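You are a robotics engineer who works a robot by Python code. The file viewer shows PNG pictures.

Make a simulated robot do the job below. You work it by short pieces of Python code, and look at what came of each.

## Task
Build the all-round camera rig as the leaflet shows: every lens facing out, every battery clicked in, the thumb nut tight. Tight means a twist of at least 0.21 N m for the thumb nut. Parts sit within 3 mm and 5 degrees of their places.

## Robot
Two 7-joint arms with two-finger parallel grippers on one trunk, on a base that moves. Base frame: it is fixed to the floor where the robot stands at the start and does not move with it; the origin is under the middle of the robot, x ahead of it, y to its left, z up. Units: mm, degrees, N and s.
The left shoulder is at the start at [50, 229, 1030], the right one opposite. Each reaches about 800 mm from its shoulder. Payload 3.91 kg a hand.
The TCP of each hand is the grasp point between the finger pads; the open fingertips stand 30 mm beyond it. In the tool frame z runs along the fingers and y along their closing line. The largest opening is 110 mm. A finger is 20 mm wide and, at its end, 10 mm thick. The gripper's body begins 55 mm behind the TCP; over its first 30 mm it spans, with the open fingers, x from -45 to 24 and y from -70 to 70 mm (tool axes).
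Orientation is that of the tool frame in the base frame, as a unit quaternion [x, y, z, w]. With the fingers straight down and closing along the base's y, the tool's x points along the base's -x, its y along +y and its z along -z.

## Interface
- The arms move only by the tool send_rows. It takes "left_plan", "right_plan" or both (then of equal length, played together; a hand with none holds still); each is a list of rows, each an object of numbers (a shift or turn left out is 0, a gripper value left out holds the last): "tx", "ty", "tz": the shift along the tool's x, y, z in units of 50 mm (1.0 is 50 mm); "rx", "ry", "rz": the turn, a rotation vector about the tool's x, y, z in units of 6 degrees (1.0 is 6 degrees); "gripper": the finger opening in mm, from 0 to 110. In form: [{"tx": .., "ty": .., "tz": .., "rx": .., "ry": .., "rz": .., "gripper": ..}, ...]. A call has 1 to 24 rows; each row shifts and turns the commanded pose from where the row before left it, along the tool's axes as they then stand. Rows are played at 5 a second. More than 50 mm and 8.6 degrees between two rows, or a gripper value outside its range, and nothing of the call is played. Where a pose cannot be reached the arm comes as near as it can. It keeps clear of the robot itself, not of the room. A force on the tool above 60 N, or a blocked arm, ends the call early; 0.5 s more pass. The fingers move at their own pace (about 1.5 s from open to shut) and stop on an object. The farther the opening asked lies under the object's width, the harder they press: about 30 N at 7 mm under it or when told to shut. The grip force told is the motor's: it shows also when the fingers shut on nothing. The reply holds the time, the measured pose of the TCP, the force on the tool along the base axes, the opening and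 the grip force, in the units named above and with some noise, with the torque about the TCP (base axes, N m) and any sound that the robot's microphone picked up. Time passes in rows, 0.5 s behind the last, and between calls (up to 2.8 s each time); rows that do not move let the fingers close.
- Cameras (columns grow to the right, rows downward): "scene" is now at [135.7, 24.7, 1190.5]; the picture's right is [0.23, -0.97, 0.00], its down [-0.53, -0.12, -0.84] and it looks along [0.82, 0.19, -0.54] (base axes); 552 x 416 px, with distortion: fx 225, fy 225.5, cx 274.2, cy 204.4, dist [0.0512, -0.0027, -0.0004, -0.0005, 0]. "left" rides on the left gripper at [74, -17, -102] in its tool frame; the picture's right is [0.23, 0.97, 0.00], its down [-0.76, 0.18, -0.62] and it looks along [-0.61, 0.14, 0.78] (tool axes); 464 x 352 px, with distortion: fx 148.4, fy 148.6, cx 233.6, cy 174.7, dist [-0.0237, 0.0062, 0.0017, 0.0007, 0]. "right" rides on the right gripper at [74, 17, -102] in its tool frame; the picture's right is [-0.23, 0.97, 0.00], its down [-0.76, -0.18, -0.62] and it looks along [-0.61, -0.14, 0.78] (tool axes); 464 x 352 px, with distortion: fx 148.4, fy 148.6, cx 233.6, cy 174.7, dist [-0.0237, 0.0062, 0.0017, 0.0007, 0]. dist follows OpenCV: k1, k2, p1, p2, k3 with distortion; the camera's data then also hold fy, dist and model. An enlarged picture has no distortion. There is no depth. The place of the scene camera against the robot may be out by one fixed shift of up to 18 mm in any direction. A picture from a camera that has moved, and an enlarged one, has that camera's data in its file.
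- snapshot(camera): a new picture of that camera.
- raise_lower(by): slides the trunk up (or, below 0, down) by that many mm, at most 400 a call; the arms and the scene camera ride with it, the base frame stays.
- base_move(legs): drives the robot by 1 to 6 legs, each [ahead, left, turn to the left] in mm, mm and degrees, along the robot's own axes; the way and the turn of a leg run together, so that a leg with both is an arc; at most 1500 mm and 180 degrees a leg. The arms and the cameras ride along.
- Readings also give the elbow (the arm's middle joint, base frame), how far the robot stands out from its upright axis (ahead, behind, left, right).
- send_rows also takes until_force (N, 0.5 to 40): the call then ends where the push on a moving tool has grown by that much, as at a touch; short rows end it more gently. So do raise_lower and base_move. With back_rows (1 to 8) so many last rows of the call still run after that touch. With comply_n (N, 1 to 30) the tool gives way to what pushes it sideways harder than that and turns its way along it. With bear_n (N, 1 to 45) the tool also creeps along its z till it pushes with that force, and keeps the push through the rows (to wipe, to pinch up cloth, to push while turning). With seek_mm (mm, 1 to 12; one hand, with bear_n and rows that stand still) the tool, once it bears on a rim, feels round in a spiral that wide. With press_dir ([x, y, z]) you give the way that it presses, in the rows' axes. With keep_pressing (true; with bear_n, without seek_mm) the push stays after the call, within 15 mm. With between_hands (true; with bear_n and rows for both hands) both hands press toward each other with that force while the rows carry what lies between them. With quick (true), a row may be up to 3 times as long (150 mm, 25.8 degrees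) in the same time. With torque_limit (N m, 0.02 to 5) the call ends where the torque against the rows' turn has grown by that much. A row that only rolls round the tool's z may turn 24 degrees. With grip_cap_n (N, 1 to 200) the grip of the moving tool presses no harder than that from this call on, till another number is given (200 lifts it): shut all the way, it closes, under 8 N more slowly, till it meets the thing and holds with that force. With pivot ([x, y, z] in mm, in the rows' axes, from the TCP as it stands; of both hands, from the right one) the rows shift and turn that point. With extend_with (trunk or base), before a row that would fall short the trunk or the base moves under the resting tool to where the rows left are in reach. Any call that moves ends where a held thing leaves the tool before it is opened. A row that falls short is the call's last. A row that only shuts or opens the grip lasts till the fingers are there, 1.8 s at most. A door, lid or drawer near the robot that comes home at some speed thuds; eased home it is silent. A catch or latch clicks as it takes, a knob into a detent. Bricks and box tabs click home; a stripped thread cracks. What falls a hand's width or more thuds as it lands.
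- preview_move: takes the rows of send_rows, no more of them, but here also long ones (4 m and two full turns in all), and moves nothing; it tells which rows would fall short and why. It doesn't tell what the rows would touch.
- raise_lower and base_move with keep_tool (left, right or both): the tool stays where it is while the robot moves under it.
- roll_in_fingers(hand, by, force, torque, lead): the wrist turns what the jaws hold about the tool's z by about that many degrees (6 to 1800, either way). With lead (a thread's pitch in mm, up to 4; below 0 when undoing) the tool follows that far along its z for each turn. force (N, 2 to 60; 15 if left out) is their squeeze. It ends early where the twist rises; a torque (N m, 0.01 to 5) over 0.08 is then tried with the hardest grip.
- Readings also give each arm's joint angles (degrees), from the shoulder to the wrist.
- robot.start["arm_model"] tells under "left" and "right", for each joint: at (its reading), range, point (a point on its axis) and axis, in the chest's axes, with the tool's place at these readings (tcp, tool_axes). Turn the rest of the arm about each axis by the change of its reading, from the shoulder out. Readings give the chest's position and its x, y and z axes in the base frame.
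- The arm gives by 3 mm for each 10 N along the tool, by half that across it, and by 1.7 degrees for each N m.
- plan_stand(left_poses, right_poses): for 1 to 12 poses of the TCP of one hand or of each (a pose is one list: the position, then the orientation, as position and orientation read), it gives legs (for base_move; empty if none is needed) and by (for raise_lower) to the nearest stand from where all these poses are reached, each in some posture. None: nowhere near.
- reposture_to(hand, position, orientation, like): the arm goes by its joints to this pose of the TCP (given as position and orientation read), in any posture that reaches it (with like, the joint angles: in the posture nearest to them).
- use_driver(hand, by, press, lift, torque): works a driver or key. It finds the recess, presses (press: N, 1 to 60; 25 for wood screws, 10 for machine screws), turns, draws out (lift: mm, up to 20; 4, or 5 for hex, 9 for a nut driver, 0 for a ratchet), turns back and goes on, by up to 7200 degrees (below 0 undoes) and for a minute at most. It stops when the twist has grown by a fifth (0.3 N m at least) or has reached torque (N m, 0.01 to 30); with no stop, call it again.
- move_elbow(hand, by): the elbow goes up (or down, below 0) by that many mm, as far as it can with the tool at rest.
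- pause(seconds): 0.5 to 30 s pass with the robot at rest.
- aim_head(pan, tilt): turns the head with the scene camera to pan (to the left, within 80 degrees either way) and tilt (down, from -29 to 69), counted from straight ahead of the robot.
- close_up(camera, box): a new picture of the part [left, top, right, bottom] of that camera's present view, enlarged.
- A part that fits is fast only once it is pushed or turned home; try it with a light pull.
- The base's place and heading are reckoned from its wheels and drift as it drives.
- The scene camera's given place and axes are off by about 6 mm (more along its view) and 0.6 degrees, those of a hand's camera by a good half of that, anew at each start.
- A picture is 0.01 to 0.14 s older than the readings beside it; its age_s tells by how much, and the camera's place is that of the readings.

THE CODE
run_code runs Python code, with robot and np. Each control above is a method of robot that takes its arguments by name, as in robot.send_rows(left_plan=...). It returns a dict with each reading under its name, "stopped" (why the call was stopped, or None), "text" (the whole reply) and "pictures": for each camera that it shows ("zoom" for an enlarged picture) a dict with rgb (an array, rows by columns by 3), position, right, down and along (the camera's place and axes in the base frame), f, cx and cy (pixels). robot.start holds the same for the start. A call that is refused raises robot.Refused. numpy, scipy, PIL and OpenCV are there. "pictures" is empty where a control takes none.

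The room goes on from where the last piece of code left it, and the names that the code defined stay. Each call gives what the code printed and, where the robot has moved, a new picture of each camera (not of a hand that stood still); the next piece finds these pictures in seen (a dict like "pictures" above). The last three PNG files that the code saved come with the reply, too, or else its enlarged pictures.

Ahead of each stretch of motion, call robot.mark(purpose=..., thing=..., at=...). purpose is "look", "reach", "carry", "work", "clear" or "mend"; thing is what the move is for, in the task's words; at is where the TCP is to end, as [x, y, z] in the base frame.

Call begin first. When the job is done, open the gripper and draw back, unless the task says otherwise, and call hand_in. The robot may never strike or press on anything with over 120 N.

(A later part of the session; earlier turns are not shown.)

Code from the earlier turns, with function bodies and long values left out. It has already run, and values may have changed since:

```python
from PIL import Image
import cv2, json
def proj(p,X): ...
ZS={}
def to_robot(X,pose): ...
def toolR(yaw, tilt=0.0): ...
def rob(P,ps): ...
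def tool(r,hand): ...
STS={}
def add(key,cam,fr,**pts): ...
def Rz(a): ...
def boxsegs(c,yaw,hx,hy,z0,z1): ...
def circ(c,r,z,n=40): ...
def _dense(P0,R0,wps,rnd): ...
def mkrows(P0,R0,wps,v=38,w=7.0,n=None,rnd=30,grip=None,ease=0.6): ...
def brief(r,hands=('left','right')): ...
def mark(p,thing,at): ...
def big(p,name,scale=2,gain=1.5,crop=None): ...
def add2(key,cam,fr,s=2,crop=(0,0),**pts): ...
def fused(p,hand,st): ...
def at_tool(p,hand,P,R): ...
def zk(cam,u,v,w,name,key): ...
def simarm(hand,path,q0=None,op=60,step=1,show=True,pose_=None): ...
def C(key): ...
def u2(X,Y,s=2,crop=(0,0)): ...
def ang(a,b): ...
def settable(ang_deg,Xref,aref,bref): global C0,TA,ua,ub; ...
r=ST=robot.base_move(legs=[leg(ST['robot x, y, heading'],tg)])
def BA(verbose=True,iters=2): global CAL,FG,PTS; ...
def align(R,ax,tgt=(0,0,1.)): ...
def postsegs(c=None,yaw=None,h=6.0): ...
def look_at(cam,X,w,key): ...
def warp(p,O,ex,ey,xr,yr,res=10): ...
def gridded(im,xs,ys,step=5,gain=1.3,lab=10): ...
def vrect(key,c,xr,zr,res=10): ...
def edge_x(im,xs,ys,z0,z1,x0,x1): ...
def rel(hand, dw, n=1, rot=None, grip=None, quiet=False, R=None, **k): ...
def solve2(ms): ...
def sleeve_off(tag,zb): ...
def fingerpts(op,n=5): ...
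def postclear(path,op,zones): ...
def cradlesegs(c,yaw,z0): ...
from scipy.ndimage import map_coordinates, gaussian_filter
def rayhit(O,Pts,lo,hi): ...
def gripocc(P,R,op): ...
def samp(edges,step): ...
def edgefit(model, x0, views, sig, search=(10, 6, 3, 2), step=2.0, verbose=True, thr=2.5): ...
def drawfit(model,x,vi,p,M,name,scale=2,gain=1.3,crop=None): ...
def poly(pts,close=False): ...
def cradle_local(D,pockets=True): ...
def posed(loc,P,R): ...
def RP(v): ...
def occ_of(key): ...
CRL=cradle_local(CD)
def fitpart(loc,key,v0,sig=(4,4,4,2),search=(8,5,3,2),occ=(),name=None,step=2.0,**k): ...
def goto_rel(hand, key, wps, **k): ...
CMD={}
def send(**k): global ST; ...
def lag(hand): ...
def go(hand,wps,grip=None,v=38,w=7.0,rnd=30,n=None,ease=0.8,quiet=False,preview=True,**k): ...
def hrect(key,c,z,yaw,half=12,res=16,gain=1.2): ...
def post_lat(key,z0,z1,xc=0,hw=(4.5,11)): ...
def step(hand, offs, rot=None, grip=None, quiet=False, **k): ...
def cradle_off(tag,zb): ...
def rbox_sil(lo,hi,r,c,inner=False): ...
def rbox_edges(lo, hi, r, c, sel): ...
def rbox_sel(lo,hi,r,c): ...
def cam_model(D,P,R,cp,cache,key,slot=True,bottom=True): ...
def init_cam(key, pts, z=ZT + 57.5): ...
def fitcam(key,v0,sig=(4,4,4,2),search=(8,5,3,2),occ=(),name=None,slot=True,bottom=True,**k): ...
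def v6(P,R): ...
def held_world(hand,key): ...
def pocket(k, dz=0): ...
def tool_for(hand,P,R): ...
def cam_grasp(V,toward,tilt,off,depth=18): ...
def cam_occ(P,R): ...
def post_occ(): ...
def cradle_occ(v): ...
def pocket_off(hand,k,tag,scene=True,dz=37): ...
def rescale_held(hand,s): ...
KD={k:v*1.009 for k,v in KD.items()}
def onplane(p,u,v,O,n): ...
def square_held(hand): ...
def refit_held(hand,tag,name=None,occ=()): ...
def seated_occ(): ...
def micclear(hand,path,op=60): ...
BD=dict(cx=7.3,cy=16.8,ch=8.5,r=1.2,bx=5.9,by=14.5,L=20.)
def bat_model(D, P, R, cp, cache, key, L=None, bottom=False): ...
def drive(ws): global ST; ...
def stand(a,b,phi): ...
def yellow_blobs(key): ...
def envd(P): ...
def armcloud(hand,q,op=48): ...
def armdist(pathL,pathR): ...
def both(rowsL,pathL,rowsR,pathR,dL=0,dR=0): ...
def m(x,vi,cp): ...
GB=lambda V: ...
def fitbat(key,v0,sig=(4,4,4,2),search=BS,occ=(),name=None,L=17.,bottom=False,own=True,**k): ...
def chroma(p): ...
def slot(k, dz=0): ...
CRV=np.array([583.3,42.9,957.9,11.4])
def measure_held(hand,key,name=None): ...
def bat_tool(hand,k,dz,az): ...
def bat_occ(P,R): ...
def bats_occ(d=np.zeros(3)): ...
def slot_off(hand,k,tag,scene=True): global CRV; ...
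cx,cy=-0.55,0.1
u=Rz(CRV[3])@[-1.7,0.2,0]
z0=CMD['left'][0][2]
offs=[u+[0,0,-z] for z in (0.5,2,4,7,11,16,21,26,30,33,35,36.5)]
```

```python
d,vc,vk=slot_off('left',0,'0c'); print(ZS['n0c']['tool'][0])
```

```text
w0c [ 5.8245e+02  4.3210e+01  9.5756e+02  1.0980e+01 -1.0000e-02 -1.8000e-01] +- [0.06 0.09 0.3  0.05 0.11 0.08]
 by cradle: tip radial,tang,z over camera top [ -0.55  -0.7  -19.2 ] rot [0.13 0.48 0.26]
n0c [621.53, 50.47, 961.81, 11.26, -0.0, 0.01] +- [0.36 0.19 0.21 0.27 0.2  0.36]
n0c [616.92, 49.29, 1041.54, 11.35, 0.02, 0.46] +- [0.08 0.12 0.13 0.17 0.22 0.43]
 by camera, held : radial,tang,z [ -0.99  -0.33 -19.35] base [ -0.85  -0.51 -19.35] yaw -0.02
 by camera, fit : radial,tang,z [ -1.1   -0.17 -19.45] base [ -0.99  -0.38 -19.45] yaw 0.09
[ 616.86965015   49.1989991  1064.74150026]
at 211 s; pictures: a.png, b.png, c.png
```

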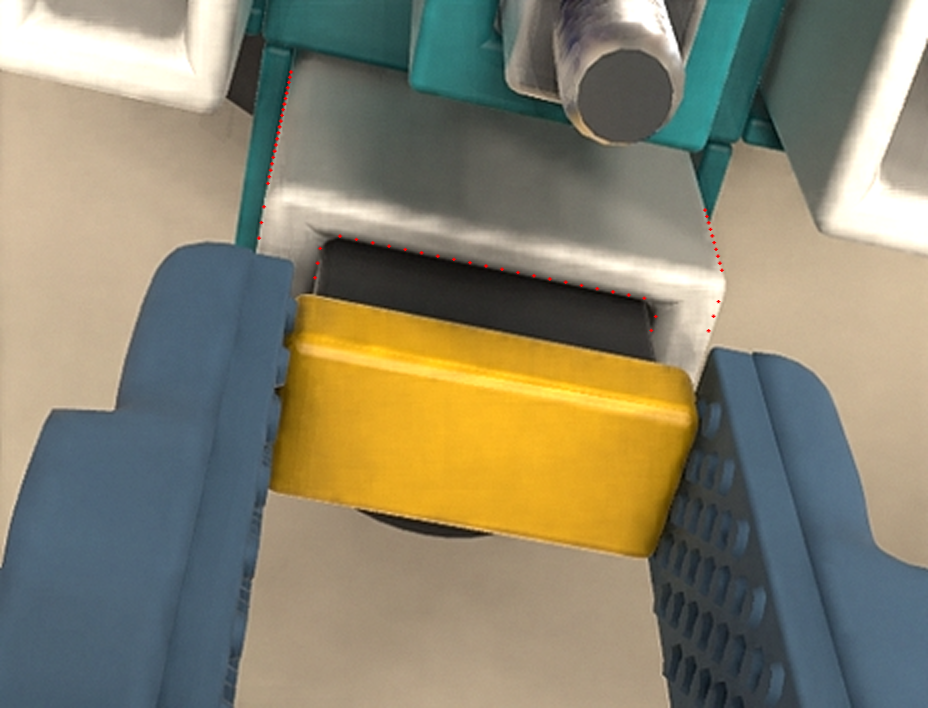

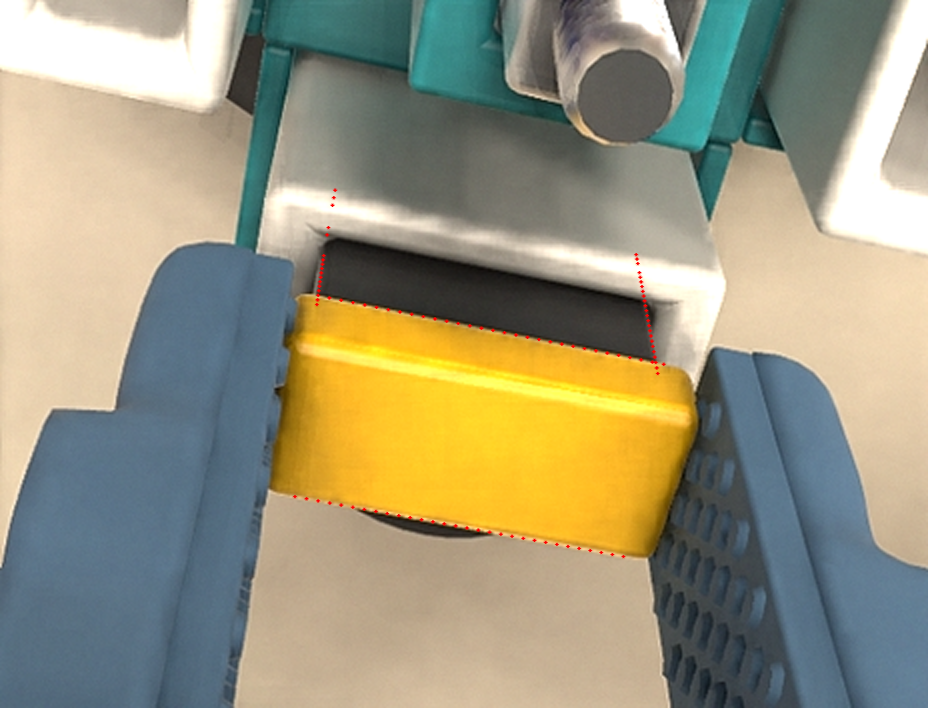

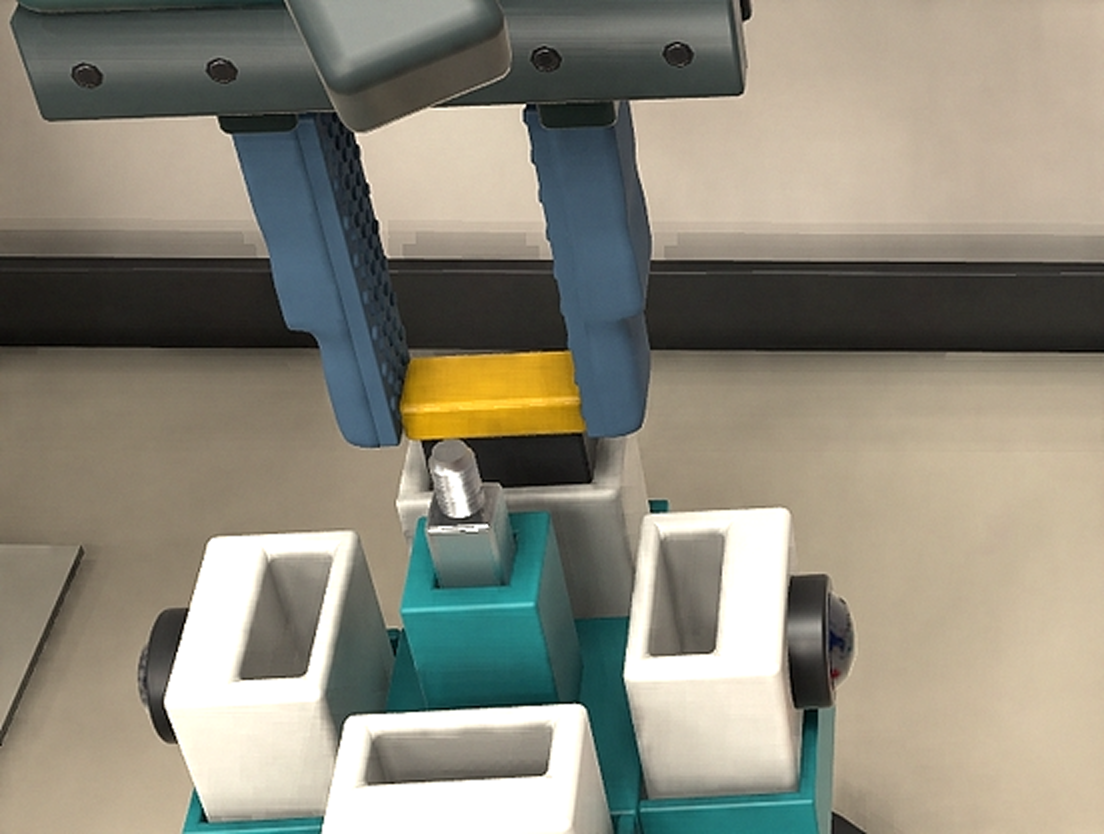

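```python
p=C('L2'); big(p,'a.png',scale=5,gain=1.3,crop=(170,10,320,125)) if False else None
im=np.asarray(p['rgb']).astype(float)
Pk,Rk=pocket(2,4)
out=cv2.resize(np.clip((im/255)**0.7*255,0,255).astype(np.uint8),None,fx=5,fy=5,interpolation=cv2.INTER_CUBIC)
for dep,col in ((0,(255,0,0)),(20,(0,255,0)),(27,(0,0,255)),(34,(255,255,0))):
    for x_,y_ in((-9.8,-14.8),(-9.8,14.8),(1.6,14.8),(1.6,-14.8)):
        for k in (2,3):
            Pk,Rk=pocket(k,4); uv=(proj(p,Pk+Rk@[x_,y_,KD['H']-dep])[0]+.5)*5-.5; cv2.circle(out,tuple(uv.astype(int)),4,col,-1)
Image.fromarray(out[50:1350,450:1600]).save('a.png')
print([k for k in ZS.keys()][:60])
```

```text
['c_s', 'c_l', 'c_r', 'cam4_s', 'chg_s', 'w_l', 'w_r', 'hi_s', 'l1', 'l1c', 'r1c', 'l2', 'l2c', 'r2c', 'f_left0', 'f_left1', 'f_right0', 'f_right1', 'l3', 'l3c', 's3', 'l4', 'r5', 's5', 'r5b', 'r6', 'r7', 's7', 'r7f', 'r8', 'r9', 'r10', 'l11', 'r11', 'r11c', 'l11c', 's11', 'l11f', 'r12', 'l12', 's12', 'l12c', 's12c', 'r12c', 'l12b', 'r13', 'l13', 's13', 'r14', 'l14', 'r15', 'l15', 'r16', 'l16', 'l17', 'r17', 's17', 's17x', 'r18', 'r19']
at 211 s; pictures: a.png
```

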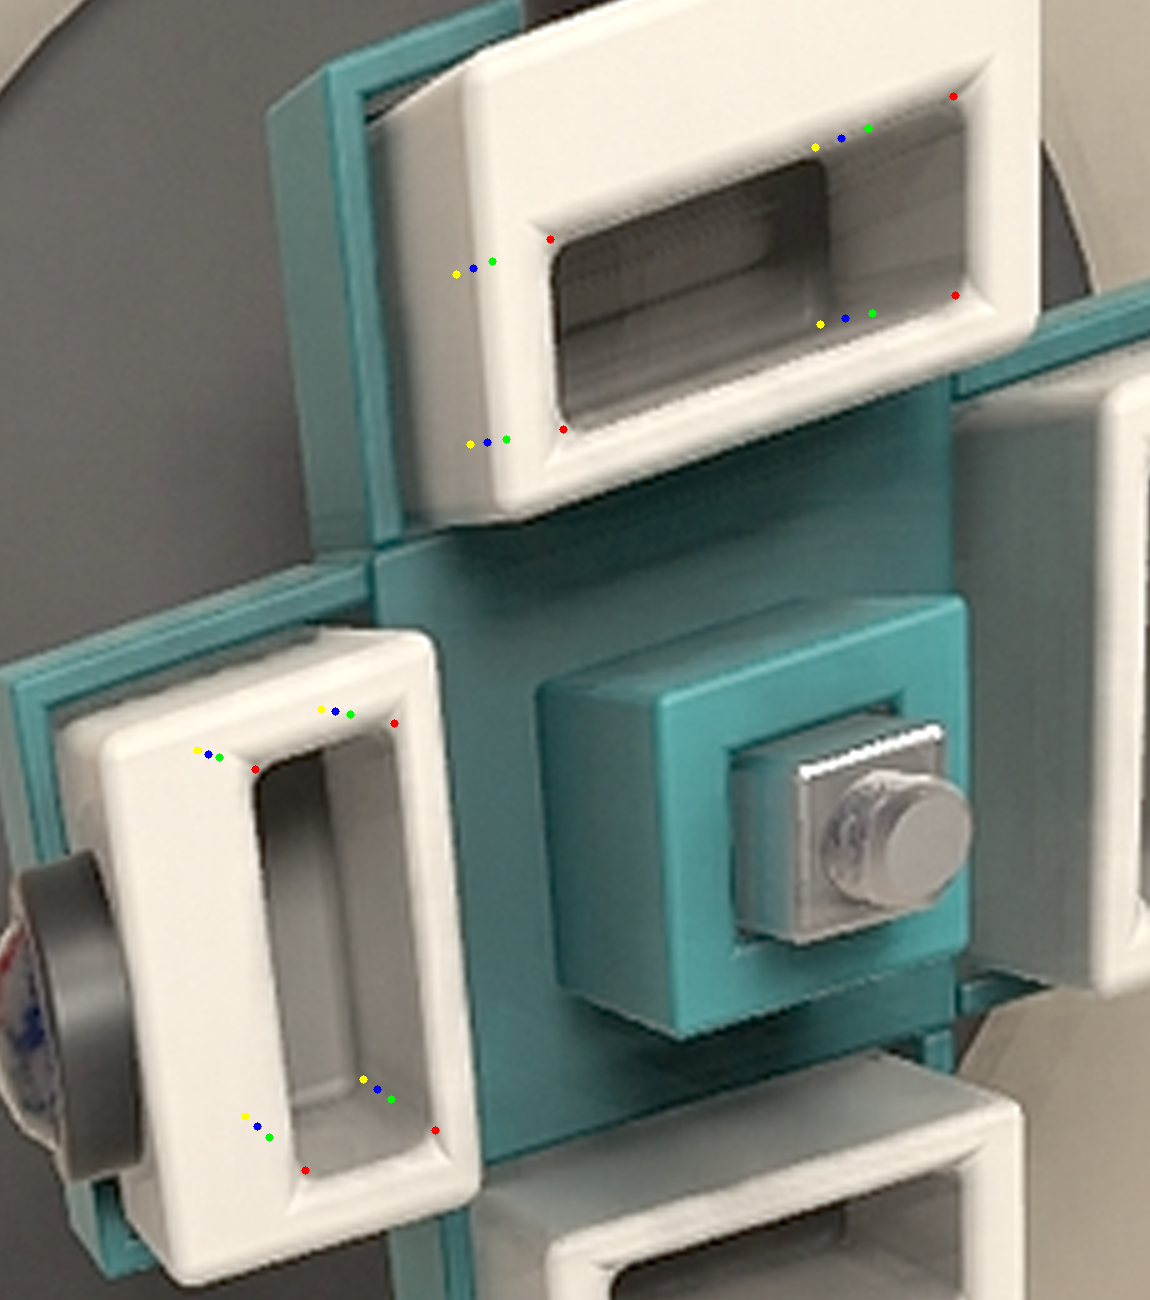

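```python
u=Rz(CRV[3])@[0.3,0.3,0]
z0=CMD['left'][0][2]
offs=[u+[0,0,-z] for z in (2,4.5,7,9.5,12,14,16,17.5,19,20)]
r=step('left',offs,until_force=14,comply_n=2)
print('dz',tool(ST,'left')[0][2]-z0)
```

```text
t 213.6 stopped: None
  left [617.3, 50.3, 1051.6] F [-0.8, 0.9, 11.4] T [0.08, 0.05, -0.02] open 32.9 grip 30.1 q [100, 28, -104, 86, 100, -82, 60] elb [406, 262, 1279]
  | left joints allow a turn about the tool's z of: [230.0, -110.0]
  | heard: snap
  | stops so far: 1
  lag [0. 0. 0.] [0. 0. 0.]
dz -13.0
at 214 s; pictures: scene, left
```

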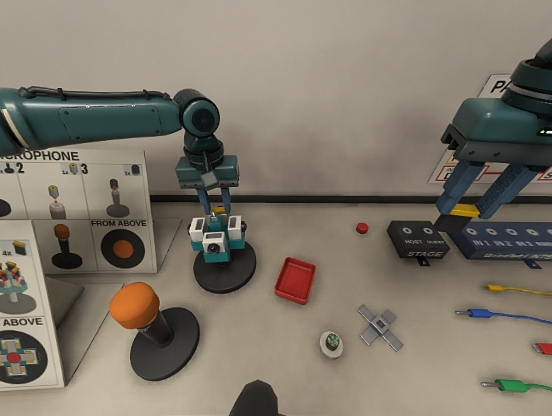

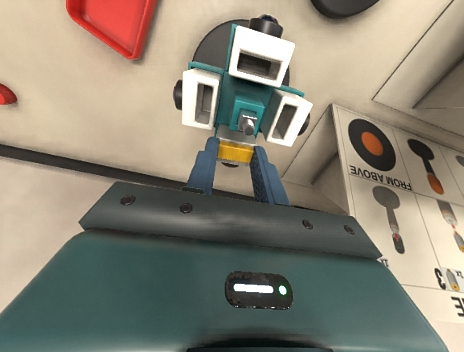

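```python
d,vc,vk=slot_off('left',0,'0d'); print(ZS['n0d']['tool'][0])
```

```text
w0d [ 5.8215e+02  4.4050e+01  9.5753e+02  1.0770e+01 -2.0000e-02  0.0000e+00] +- [0.06 0.1  0.3  0.05 0.12 0.08]
 by cradle: tip radial,tang,z over camera top [ -0.36  -0.78 -32.41] rot [0.14 0.09 0.49]
n0d [621.33, 51.13, 961.48, 10.9, 0.08, 0.1] +- [0.37 0.21 0.18 0.29 0.24 0.43]
n0d [616.99, 49.65, 1028.23, 11.25, -0.68, 1.85] +- [0.08 0.15 0.13 0.19 0.3  0.12]
 by camera, held : radial,tang,z [ -0.76  -0.28 -32.37] base [ -0.69  -0.43 -32.37] yaw 0.36
 by camera, fit : radial,tang,z [ -2.02  -0.76 -32.41] base [ -1.84  -1.14 -32.41] yaw 0.35
[ 616.67557719   49.8911022  1051.39479078]
at 214 s; pictures: a.png, b.png, c.png
```

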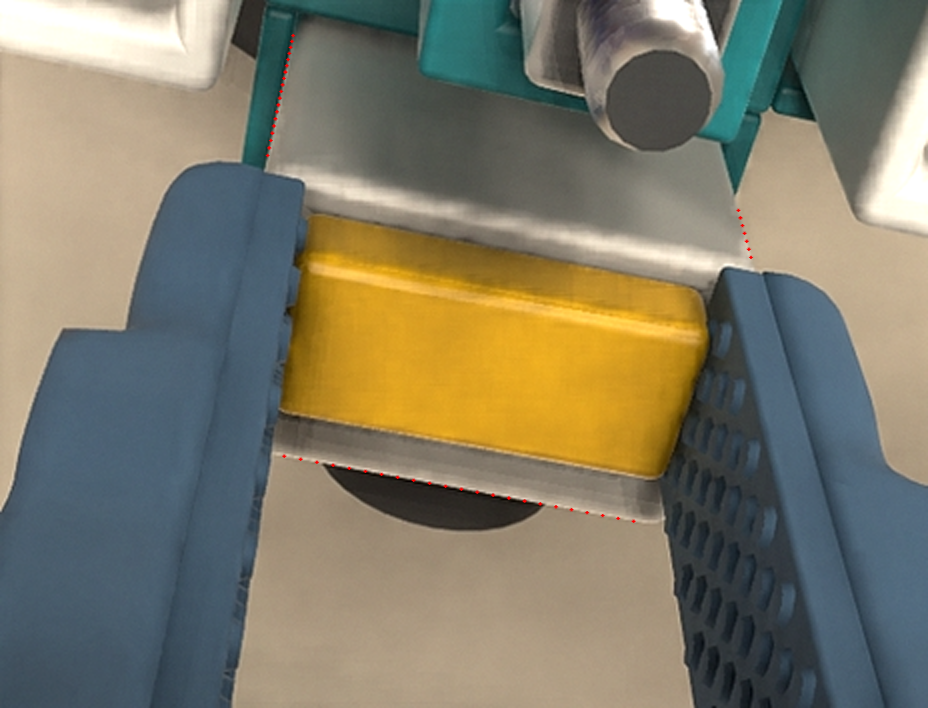

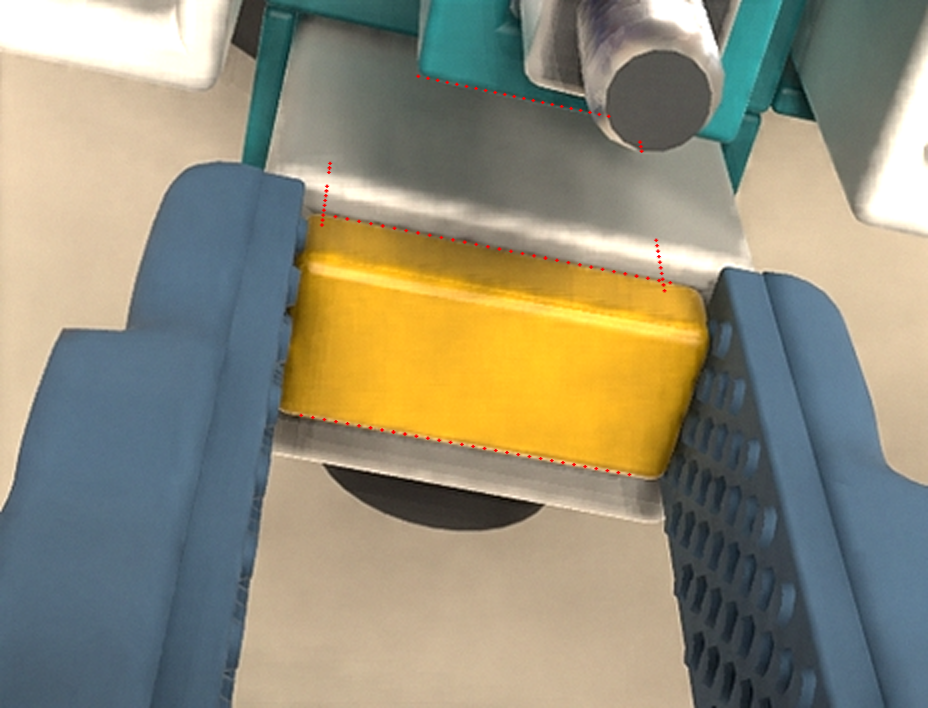

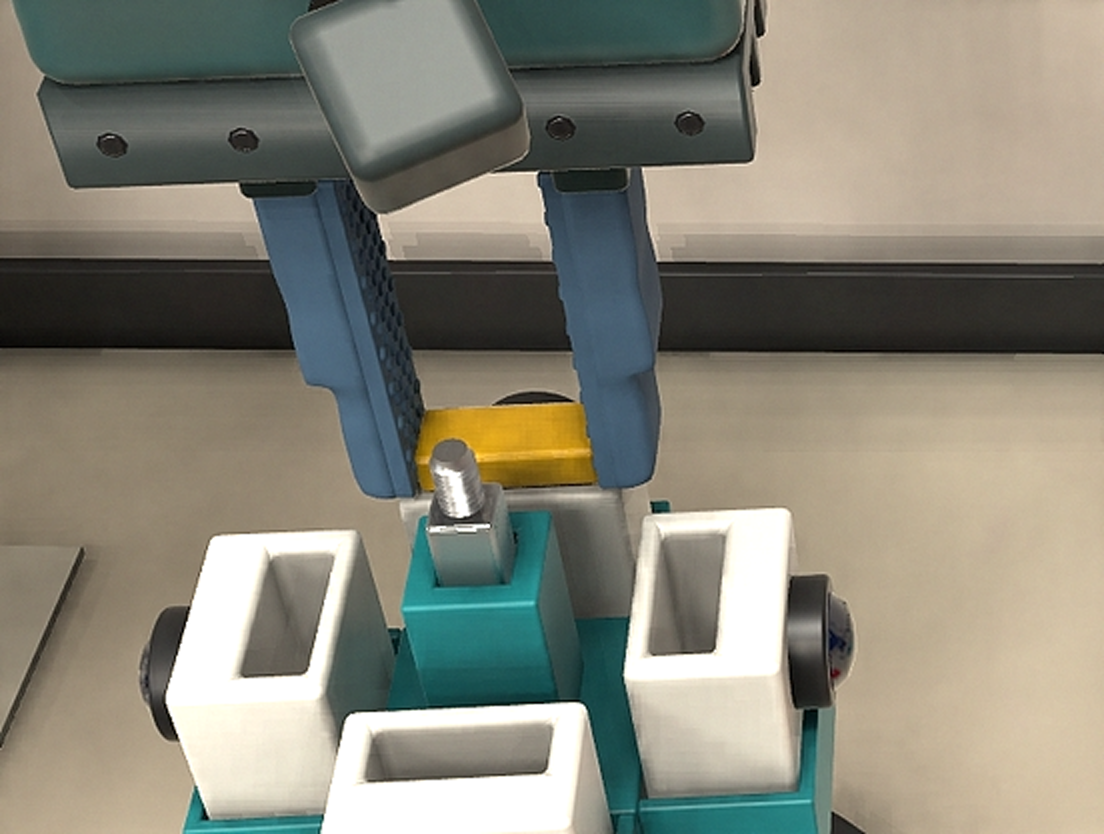

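```python
BATS=[0]
last=None
for k,(cam,s) in list(STS.items())[-60:]:
    if s['t']==last: continue
    last=s['t']; p=s['robot x, y, heading']
    def az(h): R=tool(s,h)[1]; return round(float(np.degrees(np.arctan2(-R[1,0],-R[0,0]))-p[2])), round(float(np.degrees(np.arccos(-R[2,2]))))
    print(k,s['t'],np.round(p).tolist(),'L',to_robot(s['left_position'],p).round(),az('left'),np.round(s['left_joint angles']).astype(int).tolist(),'elb',to_robot(s['left_elbow'],p).round(),'R',to_robot(s['right_position'],p).round(),az('right'),np.round(s['right_joint angles']).astype(int).tolist())
```

```text
l26 113.3 [159.0, -134.0, 9.0] L [ 473.  153. 1063.] (95, 22) [109, 22, -113, 91, 99, -95, 158] elb [ 328.  330. 1314.] R [ 456. -172.  980.] (-68, 20) [90, 34, -103, 104, 74, -92, 140]
l27 115.7 [159.0, -134.0, 9.0] L [ 474.  152. 1031.] (95, 22) [105, 22, -114, 90, 97, -92, 160] elb [ 336.  327. 1296.] R [ 456. -172.  979.] (-68, 20) [90, 34, -103, 104, 74, -92, 140]
r28 121.4 [159.0, -134.0, 9.0] L [611. 174. 985.] (-46, 10) [90, 26, -101, 62, 96, -70, -10] elb [ 332.  352. 1222.] R [ 464. -195.  928.] (-67, 20) [85, 35, -106, 101, 68, -87, 137]
r29 124.3 [159.0, -134.0, 9.0] L [620. 169. 929.] (-46, 10) [83, 22, -100, 54, 95, -66, -14] elb [ 342.  327. 1189.] R [ 463. -197.  929.] (-67, 20) [85, 36, -106, 101, 68, -87, 137]
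l30h 127.7 [159.0, -134.0, 9.0] L [ 515.  124. 1063.] (5, 10) [104, 30, -105, 93, 92, -78, 67] elb [ 320.  369. 1290.] R [ 387.  -93. 1062.] (5, 20) [100, 37, -98, 128, 76, -82, 88]
l31 130.2 [159.0, -134.0, 9.0] L [ 519.  122. 1033.] (5, 10) [100, 30, -106, 92, 89, -75, 68] elb [ 325.  366. 1270.] R [ 387.  -93. 1062.] (5, 20) [100, 37, -98, 128, 76, -82, 88]
r32 134.2 [159.0, -134.0, 9.0] L [ 429.  329. 1197.] (-25, 15) [119, 71, -96, 109, 103, -93, 14] elb [ 150.  519. 1283.] R [ 431.  118. 1064.] (5, 20) [98, -4, -95, 89, 78, -84, 89]
r33 136.7 [159.0, -134.0, 9.0] L [ 429.  329. 1197.] (-25, 15) [119, 71, -96, 109, 103, -93, 14] elb [ 150.  519. 1283.] R [ 430.  117. 1031.] (5, 20) [95, -4, -98, 89, 74, -82, 90]
r34 140.9 [159.0, -134.0, 9.0] L [ 429.  329. 1197.] (-25, 15) [119, 71, -96, 109, 102, -93, 14] elb [ 150.  518. 1287.] R [258.  67. 972.] (92, 20) [86, 13, -103, 124, 71, -62, 22]
r35 143.5 [159.0, -134.0, 9.0] L [ 429.  329. 1197.] (-25, 15) [119, 71, -96, 109, 102, -93, 14] elb [ 150.  518. 1287.] R [257.  82. 926.] (92, 20) [80, 10, -108, 119, 64, -59, 23]
r36h 146.9 [159.0, -134.0, 9.0] L [ 429.  329. 1197.] (-25, 15) [120, 71, -96, 109, 103, -93, 14] elb [ 154.  518. 1283.] R [ 481.   72. 1057.] (94, 20) [91, 11, -90, 79, 100, -73, -27]
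r37 149.2 [159.0, -134.0, 9.0] L [ 429.  329. 1197.] (-25, 15) [120, 71, -96, 109, 103, -93, 14] elb [ 154.  518. 1283.] R [ 481.   72. 1028.] (94, 20) [88, 11, -91, 79, 98, -70, -28]
s38 154.4 [159.0, -134.0, 9.0] L [ 510.  -11. 1198.] (-42, 0) [112, 4, -95, 61, 112, -98, 16] elb [ 334.  229. 1341.] R [ 344. -265. 1200.] (-10, 8) [121, 67, -90, 125, 110, -104, 70]
l39 168.6 [-53.0, 954.0, -26.0] L [ 513.  -10. 1197.] (-41, 0) [112, 4, -95, 61, 111, -97, 16] elb [ 339.  232. 1343.] R [ 345. -265. 1199.] (-10, 8) [121, 67, -90, 125, 110, -104, 70]
l40 172.2 [130.0, 1164.0, -60.0] L [ 511.  -10. 1198.] (-41, 0) [112, 4, -95, 61, 111, -97, 16] elb [ 337.  231. 1340.] R [ 346. -266. 1200.] (-10, 8) [121, 67, -90, 125, 110, -104, 70]
r41 176.1 [131.0, 1164.0, -60.0] L [ 591.   97. 1235.] (-23, 0) [112, 4, -99, 36, 109, -104, 9] elb [ 336.  234. 1345.] R [464. 151. 969.] (-23, 0) [86, -17, -100, 52, 93, -81, 92]
r42 177.7 [131.0, 1164.0, -60.0] L [ 591.   97. 1235.] (-23, 0) [113, 4, -99, 36, 109, -104, 9] elb [ 336.  230. 1345.] R [462. 155. 933.] (-23, 0) [83, -19, -104, 48, 93, -77, 91]
r43 178.4 [131.0, 1164.0, -60.0] L [ 591.   97. 1235.] (-23, 0) [113, 4, -99, 36, 109, -104, 9] elb [ 336.  230. 1345.] R [462. 154. 933.] (-23, 0) [83, -19, -104, 48, 93, -77, 91]
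r44 179.8 [131.0, 1164.0, -60.0] L [ 591.   97. 1235.] (-23, 0) [113, 4, -99, 36, 109, -104, 9] elb [ 336.  230. 1345.] R [463. 153. 968.] (-23, 0) [87, -18, -101, 51, 94, -80, 92]
l45 183.8 [131.0, 1164.0, -60.0] L [582. 103. 973.] (-23, 0) [90, 14, -106, 58, 98, -77, 19] elb [ 353.  286. 1231.] R [ 359. -251. 1199.] (-10, 0) [116, 62, -89, 119, 113, -105, 71]
l46 185.3 [131.0, 1164.0, -60.0] L [591. 100. 933.] (-23, 0) [85, 11, -106, 51, 97, -74, 16] elb [ 353.  270. 1203.] R [ 359. -250. 1199.] (-10, 0) [116, 61, -89, 119, 113, -105, 71]
l47 186.2 [131.0, 1164.0, -60.0] L [589.  99. 933.] (-23, 0) [85, 11, -106, 51, 97, -74, 17] elb [ 355.  272. 1200.] R [ 358. -250. 1199.] (-10, 0) [116, 61, -89, 119, 113, -105, 71]
L1 203.8 [40.0, -179.0, 9.0] L [ 520.   19. 1230.] (-24, 0) [114, 7, -95, 62, 112, -100, 32] elb [ 338.  248. 1358.] R [ 362. -252. 1199.] (-11, 0) [116, 62, -89, 118, 113, -105, 70]
L2 205.4 [123.0, -138.0, 7.0] L [ 517.   22. 1227.] (-24, 0) [114, 7, -95, 62, 112, -100, 32] elb [ 336.  250. 1360.] R [ 360. -250. 1200.] (-11, 0) [116, 62, -89, 118, 113, -105, 70]
w0a 207.7 [124.0, -138.0, 7.0] L [ 515.  125. 1095.] (4, 0) [105, 28, -103, 85, 104, -86, 59] elb [ 328.  358. 1303.] R [ 360. -249. 1199.] (-11, 0) [116, 62, -89, 118, 113, -105, 70]
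w0b 209.2 [124.0, -138.0, 7.0] L [ 515.  125. 1085.] (4, 0) [104, 28, -103, 85, 103, -85, 59] elb [ 330.  359. 1295.] R [ 359. -249. 1199.] (-11, 0) [116, 62, -89, 118, 113, -105, 70]
w0c 211.4 [124.0, -138.0, 7.0] L [ 513.  125. 1065.] (4, 0) [102, 28, -103, 86, 101, -84, 60] elb [ 331.  359. 1289.] R [ 360. -249. 1198.] (-11, 0) [116, 62, -89, 118, 113, -105, 70]
w0d 213.6 [124.0, -138.0, 7.0] L [ 514.  125. 1052.] (4, 0) [100, 28, -104, 86, 100, -82, 60] elb [ 330.  361. 1279.] R [ 358. -249. 1199.] (-11, 0) [116, 62, -89, 118, 113, -105, 70]
at 214 s; pictures: none, as the robot has not moved
```

```python
ps=ST['robot x, y, heading']
CRV=np.array([582.3,43.0,957.6,10.9]); POST=CRV[:2].copy()
Pm,Rm=CMD['left']
# the real aim lies about 7 mm under the measured pose
CMD['left']=(Pm-[0,0,6.5],Rm)
P0,R0=CMD['left']
pre=[dict(tz=-4/50),dict(tz=-2.5/50,gripper=46.),dict(tz=-1/50),dict(tz=-3/50)]
P1=P0+R0@[0,0,-10.5]
PARK=rob([429,335,1197],ps)*[1,1,0]+[0,0,1197]
rl,pl=mkrows(P1,R0,[(P1+[0,0,50],R0),(PARK,toolR(ps[2]-20))],v=38,rnd=30,ease=1.2)
rl=pre+rl; pl=[(P1,R0)]*4+pl
Pt,Rt=bat_tool('right',2,BD['L']+8,0); Pt=Pt+Rz(CRV[3])@[0.4,0,0]
rr,pr=mkrows(*CMD['right'],[(Pt+Rz(CRV[3])@[-8,-45,50],Rt),(Pt+[0,0,22],Rt),(Pt,Rt)],v=36,rnd=30,ease=1.8)
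a,b,dist=both(rl,pl,rr,pr,0,5); print(len(a),dist)
simarm('left',pl,op=46,step=3); simarm('right',pr,op=33,step=3)
print(micclear('right',pr,33),micclear('left',pl,46))
print([np.round(p-np.r_[CRV[:2],0]).astype(int).tolist() for p,_ in pr])
print(robot.preview_move(left_plan=a,right_plan=b)['text'][:200])
```

```text
21 [264, 264, 264, 264, 261, 251, 250, 258, 261, 259, 252, 244, 229, 206, 173, 141, 109, 84, 68, 66, 68]
left [ 323.7  861.9 1055.6] [ 101   28 -103   85  100  -83   59] 0.0 {'wall': (168, 160), 'leaf1': (200, 89), 'leaf2': (101, 155)} [ 138.  629. 1280.]
left [ 323.7  861.9 1055.6] [ 101   28 -103   85  100  -83   59] 0.0 {'wall': (168, 160), 'leaf1': (200, 89), 'leaf2': (101, 155)} [ 138.  629. 1280.]
left [ 315.6  842.  1113.8] [ 106   32 -101   87  104  -89   56] 0.0 {'wall': (179, 168), 'leaf1': (184, 117), 'leaf2': (95, 183)} [ 123.  612. 1305.]
left [ 275.6  743.3 1157.3] [112  49 -99  98 105 -96  38] 0.0 {'wall': (210, 208), 'leaf1': (120, 148), 'leaf2': (94, 192)} [  61.  536. 1310.]
left [ 242.7  661.9 1192.8] [ 117   62  -97  100  106 -104   20] 0.0 {'wall': (234, 241), 'leaf1': (66, 171), 'leaf2': (131, 233)} [   6.  494. 1303.]
left [ 238.7  652.2 1197. ] [ 118   63  -97  100  106 -105   18] 0.0 {'wall': (236, 245), 'leaf1': (65, 174), 'leaf2': (136, 239)} [  -0.  491. 1302.]
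right [ 171.7 1230.7 1198.5] [ 116   60  -89  118  113 -104   71] 0.0 {'wall': (313, 312), 'leaf1': (545, 599), 'leaf2': (522, 582)} [  16. 1475. 1306.]
right [ 186.6 1168.3 1187.3] [ 114   49  -89  115  112 -100   76] 0.0 {'wall': (301, 297), 'leaf1': (482, 539), 'leaf2': (456, 519)} [  62. 1436. 1320.]
right [ 209.5 1072.6 1170.3] [111  31 -91 106 110 -95  79] 0.0 {'wall': (283, 274), 'leaf1': (386, 446), 'leaf2': (356, 425)} [ 120. 1358. 1329.]
right [ 232.4  976.8 1153.2] [108  13 -92  91 108 -92  77] 0.0 {'wall': (263, 251), 'leaf1': (292, 356), 'leaf2': (258, 334)} [ 152. 1266. 1326.]
right [ 250.5  887.9 1126.3] [105  -4 -93  72 105 -90  72] 0.0 {'wall': (242, 233), 'leaf1': (203, 271), 'leaf2': (170, 249)} [ 158. 1174. 1309.]
right [ 252.8  867.3 1091.8] [102  -8 -96  68 103 -88  72] 0.0 {'wall': (240, 231), 'leaf1': (177, 236), 'leaf2': (143, 214)} [ 159. 1153. 1290.]
[406, 393, 374, 349, 321, 294, 266, 238, 212, 187, 165, 144, 127, 116, 112, 111] [131, 131, 131, 131, 139, 155, 164, 154, 145, 136, 135, 142, 150, 155]
[[-70, -378, 1198], [-69, -363, 1196], [-66, -342, 1192], [-63, -314, 1187], [-59, -281, 1182], [-56, -249, 1176], [-52, -216, 1170], [-49, -183, 1165], [-45, -151, 1159], [-41, -118, 1153], [-38, -85, 1148], [-35, -53, 1139], [-34, -28, 1126], [-35, -11, 1112], [-35, -7, 1099], [-35, -7, 1092]]
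every row is in reach
at 214 s; pictures: scene
```

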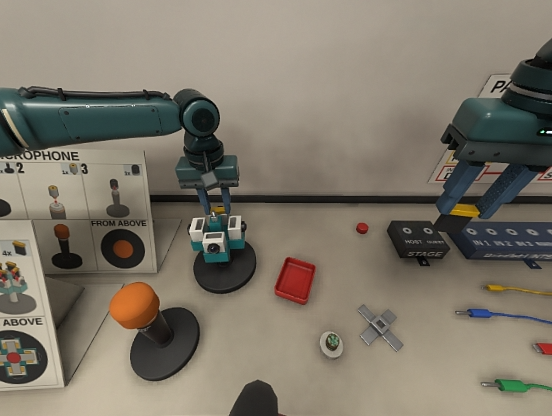

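```python
mark('clear','battery',P0+[0,0,7])
r=send(left_plan=[dict(tz=-6.5/50),dict(gripper=46.)]); brief(r,('left',)); print(lag('left'))
P1,R0=CMD['left']
rl,pl=mkrows(P1,R0,[(P1+[0,0,55],R0),(PARK,toolR(ps[2]-20))],v=38,rnd=30,ease=1.5)
a,b,dist=both(rl,pl,rr,pr,0,1); print(len(a),min(dist))
assert r['left_opening']>40 and min(dist)>55
mark('carry','battery',bat_tool('right',2,0,0)[0])
r=send(left_plan=a,right_plan=b); brief(r); print(lag('right'))
d,vc,vk=slot_off('right',2,'2a')
```

```text
t 214.3 stopped: None
  left [617.9, 49.4, 1052.9] F [-0.4, 0.1, -0.3] T [0.02, 0.01, 0.02] open 45.7 grip 0.0 q [100, 28, -103, 86, 100, -83, 60] elb [406, 262, 1279]
  | left joints allow a turn about the tool's z of: [230.0, -110.0]
  | stops so far: 1
(array([ 0.6, -0.9,  1.3]), array([-0.13,  0.1 , -0.11]))
17 66
t 218.1 stopped: None
  left [507.8, 248.3, 1195.6] F [0.7, 0.9, -0.3] T [0.04, 0.02, 0.0] open 45.7 grip 0.1 q [117, 63, -97, 101, 106, -105, 19] elb [252, 381, 1304]
  right [547.8, 36.8, 1091.7] F [0.0, -0.1, -1.1] T [-0.01, 0.01, 0.02] open 32.9 grip 30.3 q [101, -8, -95, 69, 102, -88, 73] elb [496, -260, 1291]
  | left joints allow a turn about the tool's z of: [190.0, -150.0]
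  | right joints allow a turn about the tool's z of: [100.0, -240.0]
  | stops so far: 1
(array([ 0.2,  0.7, -0.1]), array([ 0.02, -0.23, -0.23]))
w2a [ 5.8226e+02  4.3730e+01  9.5790e+02  1.0870e+01 -8.0000e-02  5.3000e-01] +- [0.13 0.1  0.36 0.09 0.14 0.19]
 by cradle: tip radial,tang,z over camera top [-0.28 -0.36  7.32] rot [ 0.16 -0.7  -0.18]
n2a [543.7, 37.54, 962.35, -168.65, 0.69, -0.11] +- [0.27 0.14 0.2  0.21 0.18 0.3 ]
n2a [548.3, 37.35, 1068.72, 10.83, -0.06, -0.15] +- [0.09 0.12 0.13 0.17 0.19 0.14]
 by camera, held : radial,tang,z [-0.62  0.24  7.19] base [ 0.72 -0.11  7.18] yaw -0.65
 by camera, fit : radial,tang,z [-0.71  0.51  7.19] base [ 0.85 -0.36  7.18] yaw -0.52
at 218 s; pictures: scene, right, left, a.png, b.png, c.png
```

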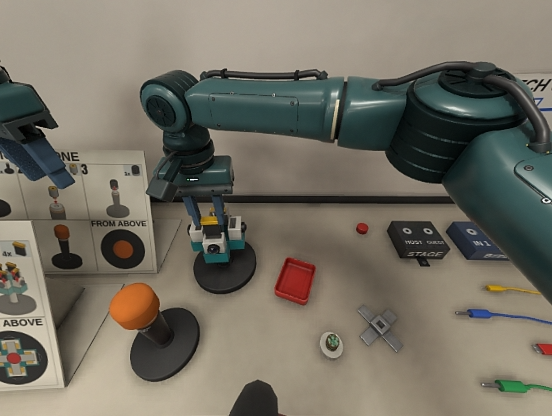

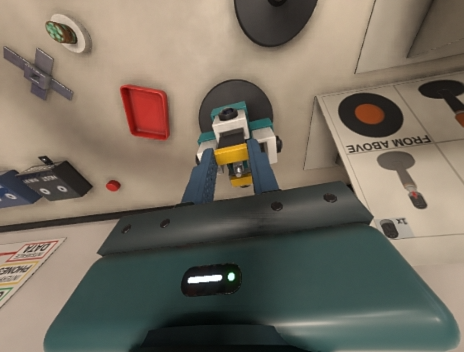

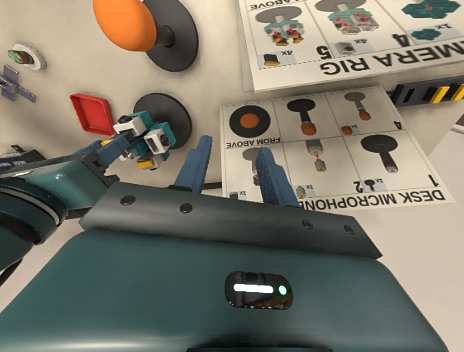

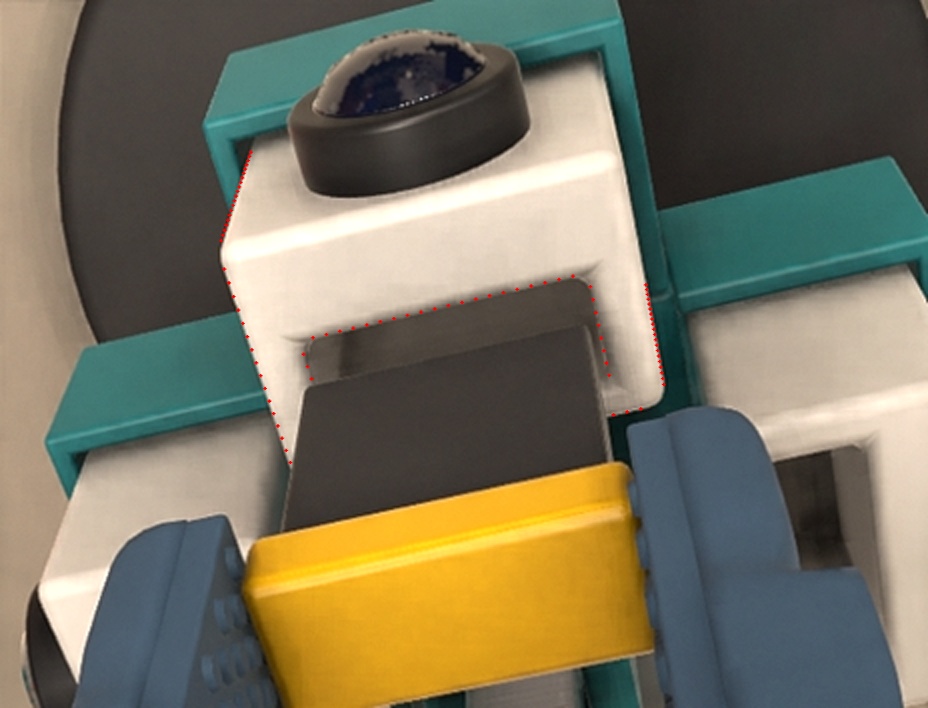

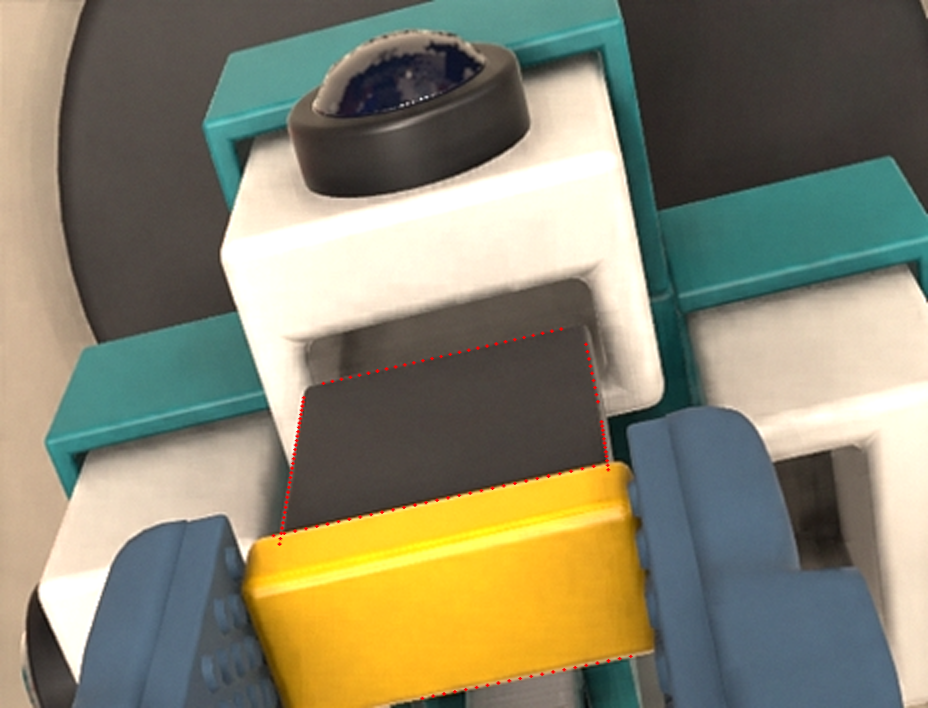

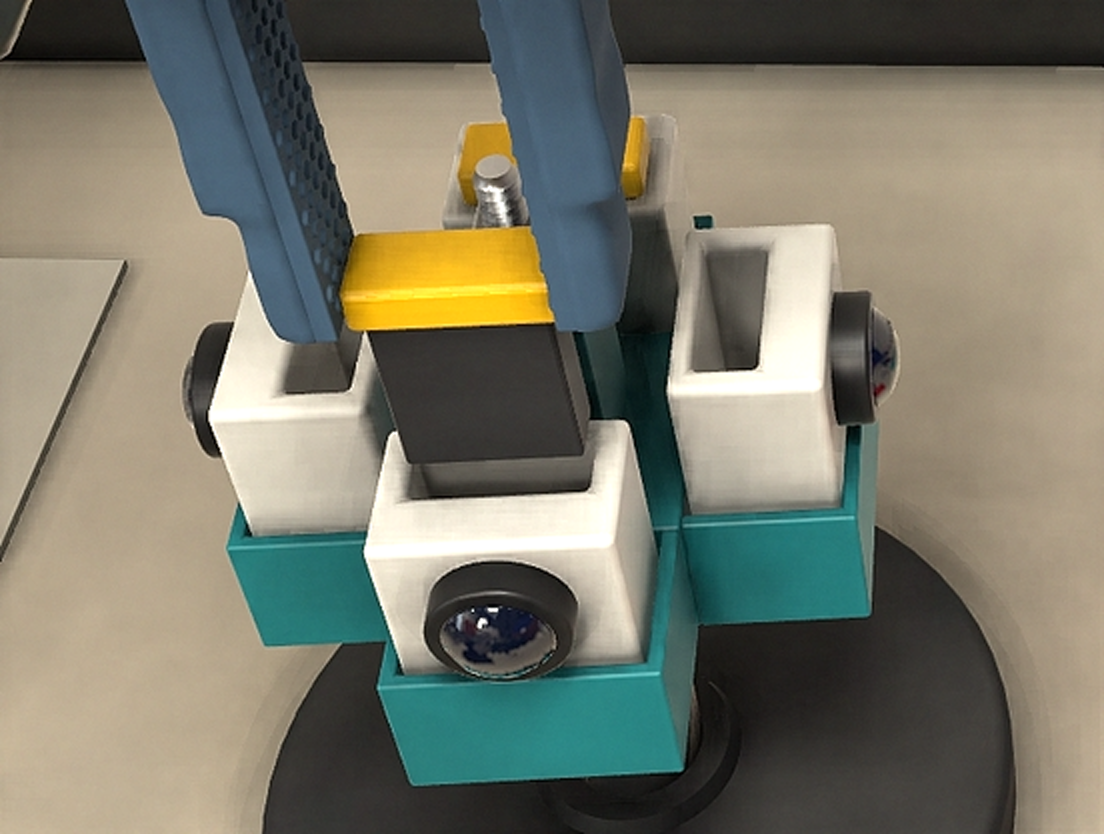

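```python
def edge_gap(key,A0,B0,ey,sr=7,sgnA=None):
    # find the image edges nearest the two model lines through A0, B0 (along ey); return the offsets along the image normal, in mm at that depth
    p=C(key); im=gaussian_filter(np.asarray(p['rgb']).astype(float).mean(2),0.8); out=[]
    for X0 in (A0,B0):
        X=X0+np.linspace(-9,9,19)[:,None]*ey; v=X0-p['position']; n3=np.cross(ey,v); n3/=np.linalg.norm(n3); n3*=np.sign(n3[2])
        s=np.arange(-3,3.01,.05); pr=np.array([map_coordinates(im,proj(p,X+k*n3).T[::-1],order=1).mean() for k in s])
        out.append((s,pr,n3))
    return out
import matplotlib; matplotlib.use('Agg'); import matplotlib.pyplot as plt
def gap_plot(kn,ks,hand,k,side,vk):
    Pk,Rk=RP(vk); Ph,Rh=held_world(hand,kn); ey=Rk[:,1]
    A=Pk+Rk@[-4.4+side*6,0,KD['H']-1.0]; B=Ph+Rh@[0,0,-42.8]+Rk@[side*5.5,0,0]
    fig,ax=plt.subplots(2,2,figsize=(11,6)); res=[]
    vs=fitpart(CRL,ks,CRV+[-1.7,4.0,0,0],occ=post_occ()+seated_occ()+gripocc(*ZS[kn]['tool'],33)+bat_occ(Ph,Rh),verbose=False); sh=vs[:3]-vc[:3]
    for i,(key,s_) in enumerate(((kn,0*sh),(ks,sh))):
        o=edge_gap(key,A+s_,B+s_,ey); rr_=[]
        for j,(s,pr,n3) in enumerate(o):
            g=np.abs(np.gradient(pr)); m=np.argmax(g); ax[i,j].plot(s,pr); ax[i,j].axvline(s[m]); ax[i,j].grid(); rr_.append(s[m])
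        res.append((Rk.T@n3,rr_)); print(key,(Rk.T@n3).round(3),np.round(rr_,2))
    plt.savefig('a.png',dpi=80); plt.close()
    M=np.array([[n[0],n[2]] for n,_ in res]); y=np.array([b-a for _,(a,b) in res]); dd=np.linalg.solve(M,y)
    D0=Rk.T@(B-A); print('battery edge minus slot edge: radial %.2f, z %.2f'%(D0[0]+dd[0],D0[2]+dd[1]),'(centred would be',-side*0.5,')')
try: gap_plot('n2a','s2a','right',2,1,vk)
except Exception as e: print('err',e)
```

```text
Traceback (most recent call last):
  File "code151", line 9, in <module>
    import matplotlib; matplotlib.use('Agg'); import matplotlib.pyplot as plt
    ^^^^^^^^^^^^^^^^^
ModuleNotFoundError: No module named 'matplotlib'
at 218 s; pictures: none, as the robot has not moved
```

```python
def gap2(kn,ks,hand,k,side,vk,vc):
    Pk,Rk=RP(vk); Ph,Rh=held_world(hand,kn); ey=Rk[:,1]
    A=Pk+Rk@[-4.4+side*6,0,KD['H']-1.0]; B=Ph+Rh@[0,0,-42.8]+Rk@[side*5.5,0,0]; res=[]
    vs=fitpart(CRL,ks,CRV+[-1.7,4.0,0,0],occ=post_occ()+seated_occ()+gripocc(*ZS[kn]['tool'],33)+bat_occ(Ph,Rh),verbose=False); sh=vs[:3]-vc[:3]
    for i,(key,s_) in enumerate(((kn,0*sh),(ks,sh))):
        o=edge_gap(key,A+s_,B+s_,ey); rr_=[]
        for j,(s,pr,n3) in enumerate(o):
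            g=np.abs(np.gradient(np.log(pr+5))); m=np.argmax(g); rr_.append(s[m]); print('   ',pr[::6].round().astype(int).tolist())
        res.append((Rk.T@n3,rr_)); print(key,(Rk.T@n3).round(3),np.round(rr_,2))
    M=np.array([[n[0],n[2]] for n,_ in res]); y=np.array([b-a for _,(a,b) in res]); dd=np.linalg.solve(M,y)
    D0=Rk.T@(B-A); print('battery edge minus slot edge: radial %.2f, z %.2f'%(D0[0]+dd[0],D0[2]+dd[1]),'(centred would be',-side*0.5,')','model',D0.round(2))
gap2('n2a','s2a','right',2,1,vk,vc)
```

```text
s2a [581.29  46.81 958.61  10.76] +- [0.25 0.15 0.35 0.06]
    [161, 160, 158, 157, 156, 151, 137, 118, 97, 73, 56, 54, 54, 55, 55, 54, 55, 55, 54, 53, 52]
    [53, 53, 53, 53, 54, 53, 52, 52, 51, 51, 51, 50, 46, 43, 44, 44, 44, 44, 45, 45, 45]
n2a [-0.925  0.     0.379] [-0.3   0.55]
    [155, 155, 154, 153, 151, 150, 148, 142, 120, 77, 40, 30, 32, 34, 36, 38, 41, 46, 50, 54, 57]
    [56, 58, 59, 60, 62, 63, 64, 64, 62, 52, 39, 34, 34, 35, 35, 35, 35, 35, 35, 35, 35]
s2a [-0.754  0.     0.657] [-0.15 -0.15]
battery edge minus slot edge: radial -2.60, z 6.19 (centred would be -0.5 ) model [-0.86  0.17  8.18]
at 218 s; pictures: none, as the robot has not moved
```

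```python
def insert_bat(hand,u,h0):
    z0=tool(ST,hand)[0][2]; zc0=CMD[hand][0][2]; h=h0-(z0-zc0)   # gap at the commanded pose
    zs=[h*.4,h*.75,h,h+2,h+4.5,h+8,h+12.5,h+17]
    r=step(hand,[u+[0,0,-z] for z in zs],until_force=5,comply_n=1.5)
    dep=z0-tool(ST,hand)[0][2]-h0; print('depth',round(dep,1))
    if dep<10: return r
    left=32.4-dep; zs=list(np.arange(4,left-1,3.5))+[left,left+2,left+3.5,left+5]
    zc=CMD[hand][0][2]
    r=step(hand,[[0,0,-z] for z in zs],until_force=14,comply_n=2)
    print('depth',round(z0-tool(ST,hand)[0][2]-h0,1),'aim z',round(zc-zs[-1],1)); return r
mark('work','battery',bat_tool('right',2,1.5,0)[0])
r=insert_bat('right',Rz(CRV[3])@[-1.3,0.4,0],7.2)
```

```text
t 220.1 stopped: None
  right [546.8, 36.8, 1068.4] F [-0.2, -0.7, 2.0] T [-0.04, 0.03, 0.0] open 32.9 grip 30.3 q [98, -8, -96, 70, 100, -86, 73] elb [495, -258, 1276]
  | right joints allow a turn about the tool's z of: [100.0, -240.0]
  | stops so far: 1
  lag [0. 0. 0.] [0. 0. 0.]
depth 16.1
t 222.2 stopped: None
  right [546.0, 36.6, 1052.9] F [0.7, -0.3, 11.1] T [-0.04, -0.04, -0.04] open 32.9 grip 30.2 q [96, -8, -97, 70, 99, -85, 73] elb [500, -257, 1267]
  | right joints allow a turn about the tool's z of: [100.0, -240.0]
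  | heard: snap
  | stops so far: 1
  lag [0. 0. 0.] [0. 0. 0.]
depth 31.6 aim z 1047.1
at 222 s; pictures: scene, right
```

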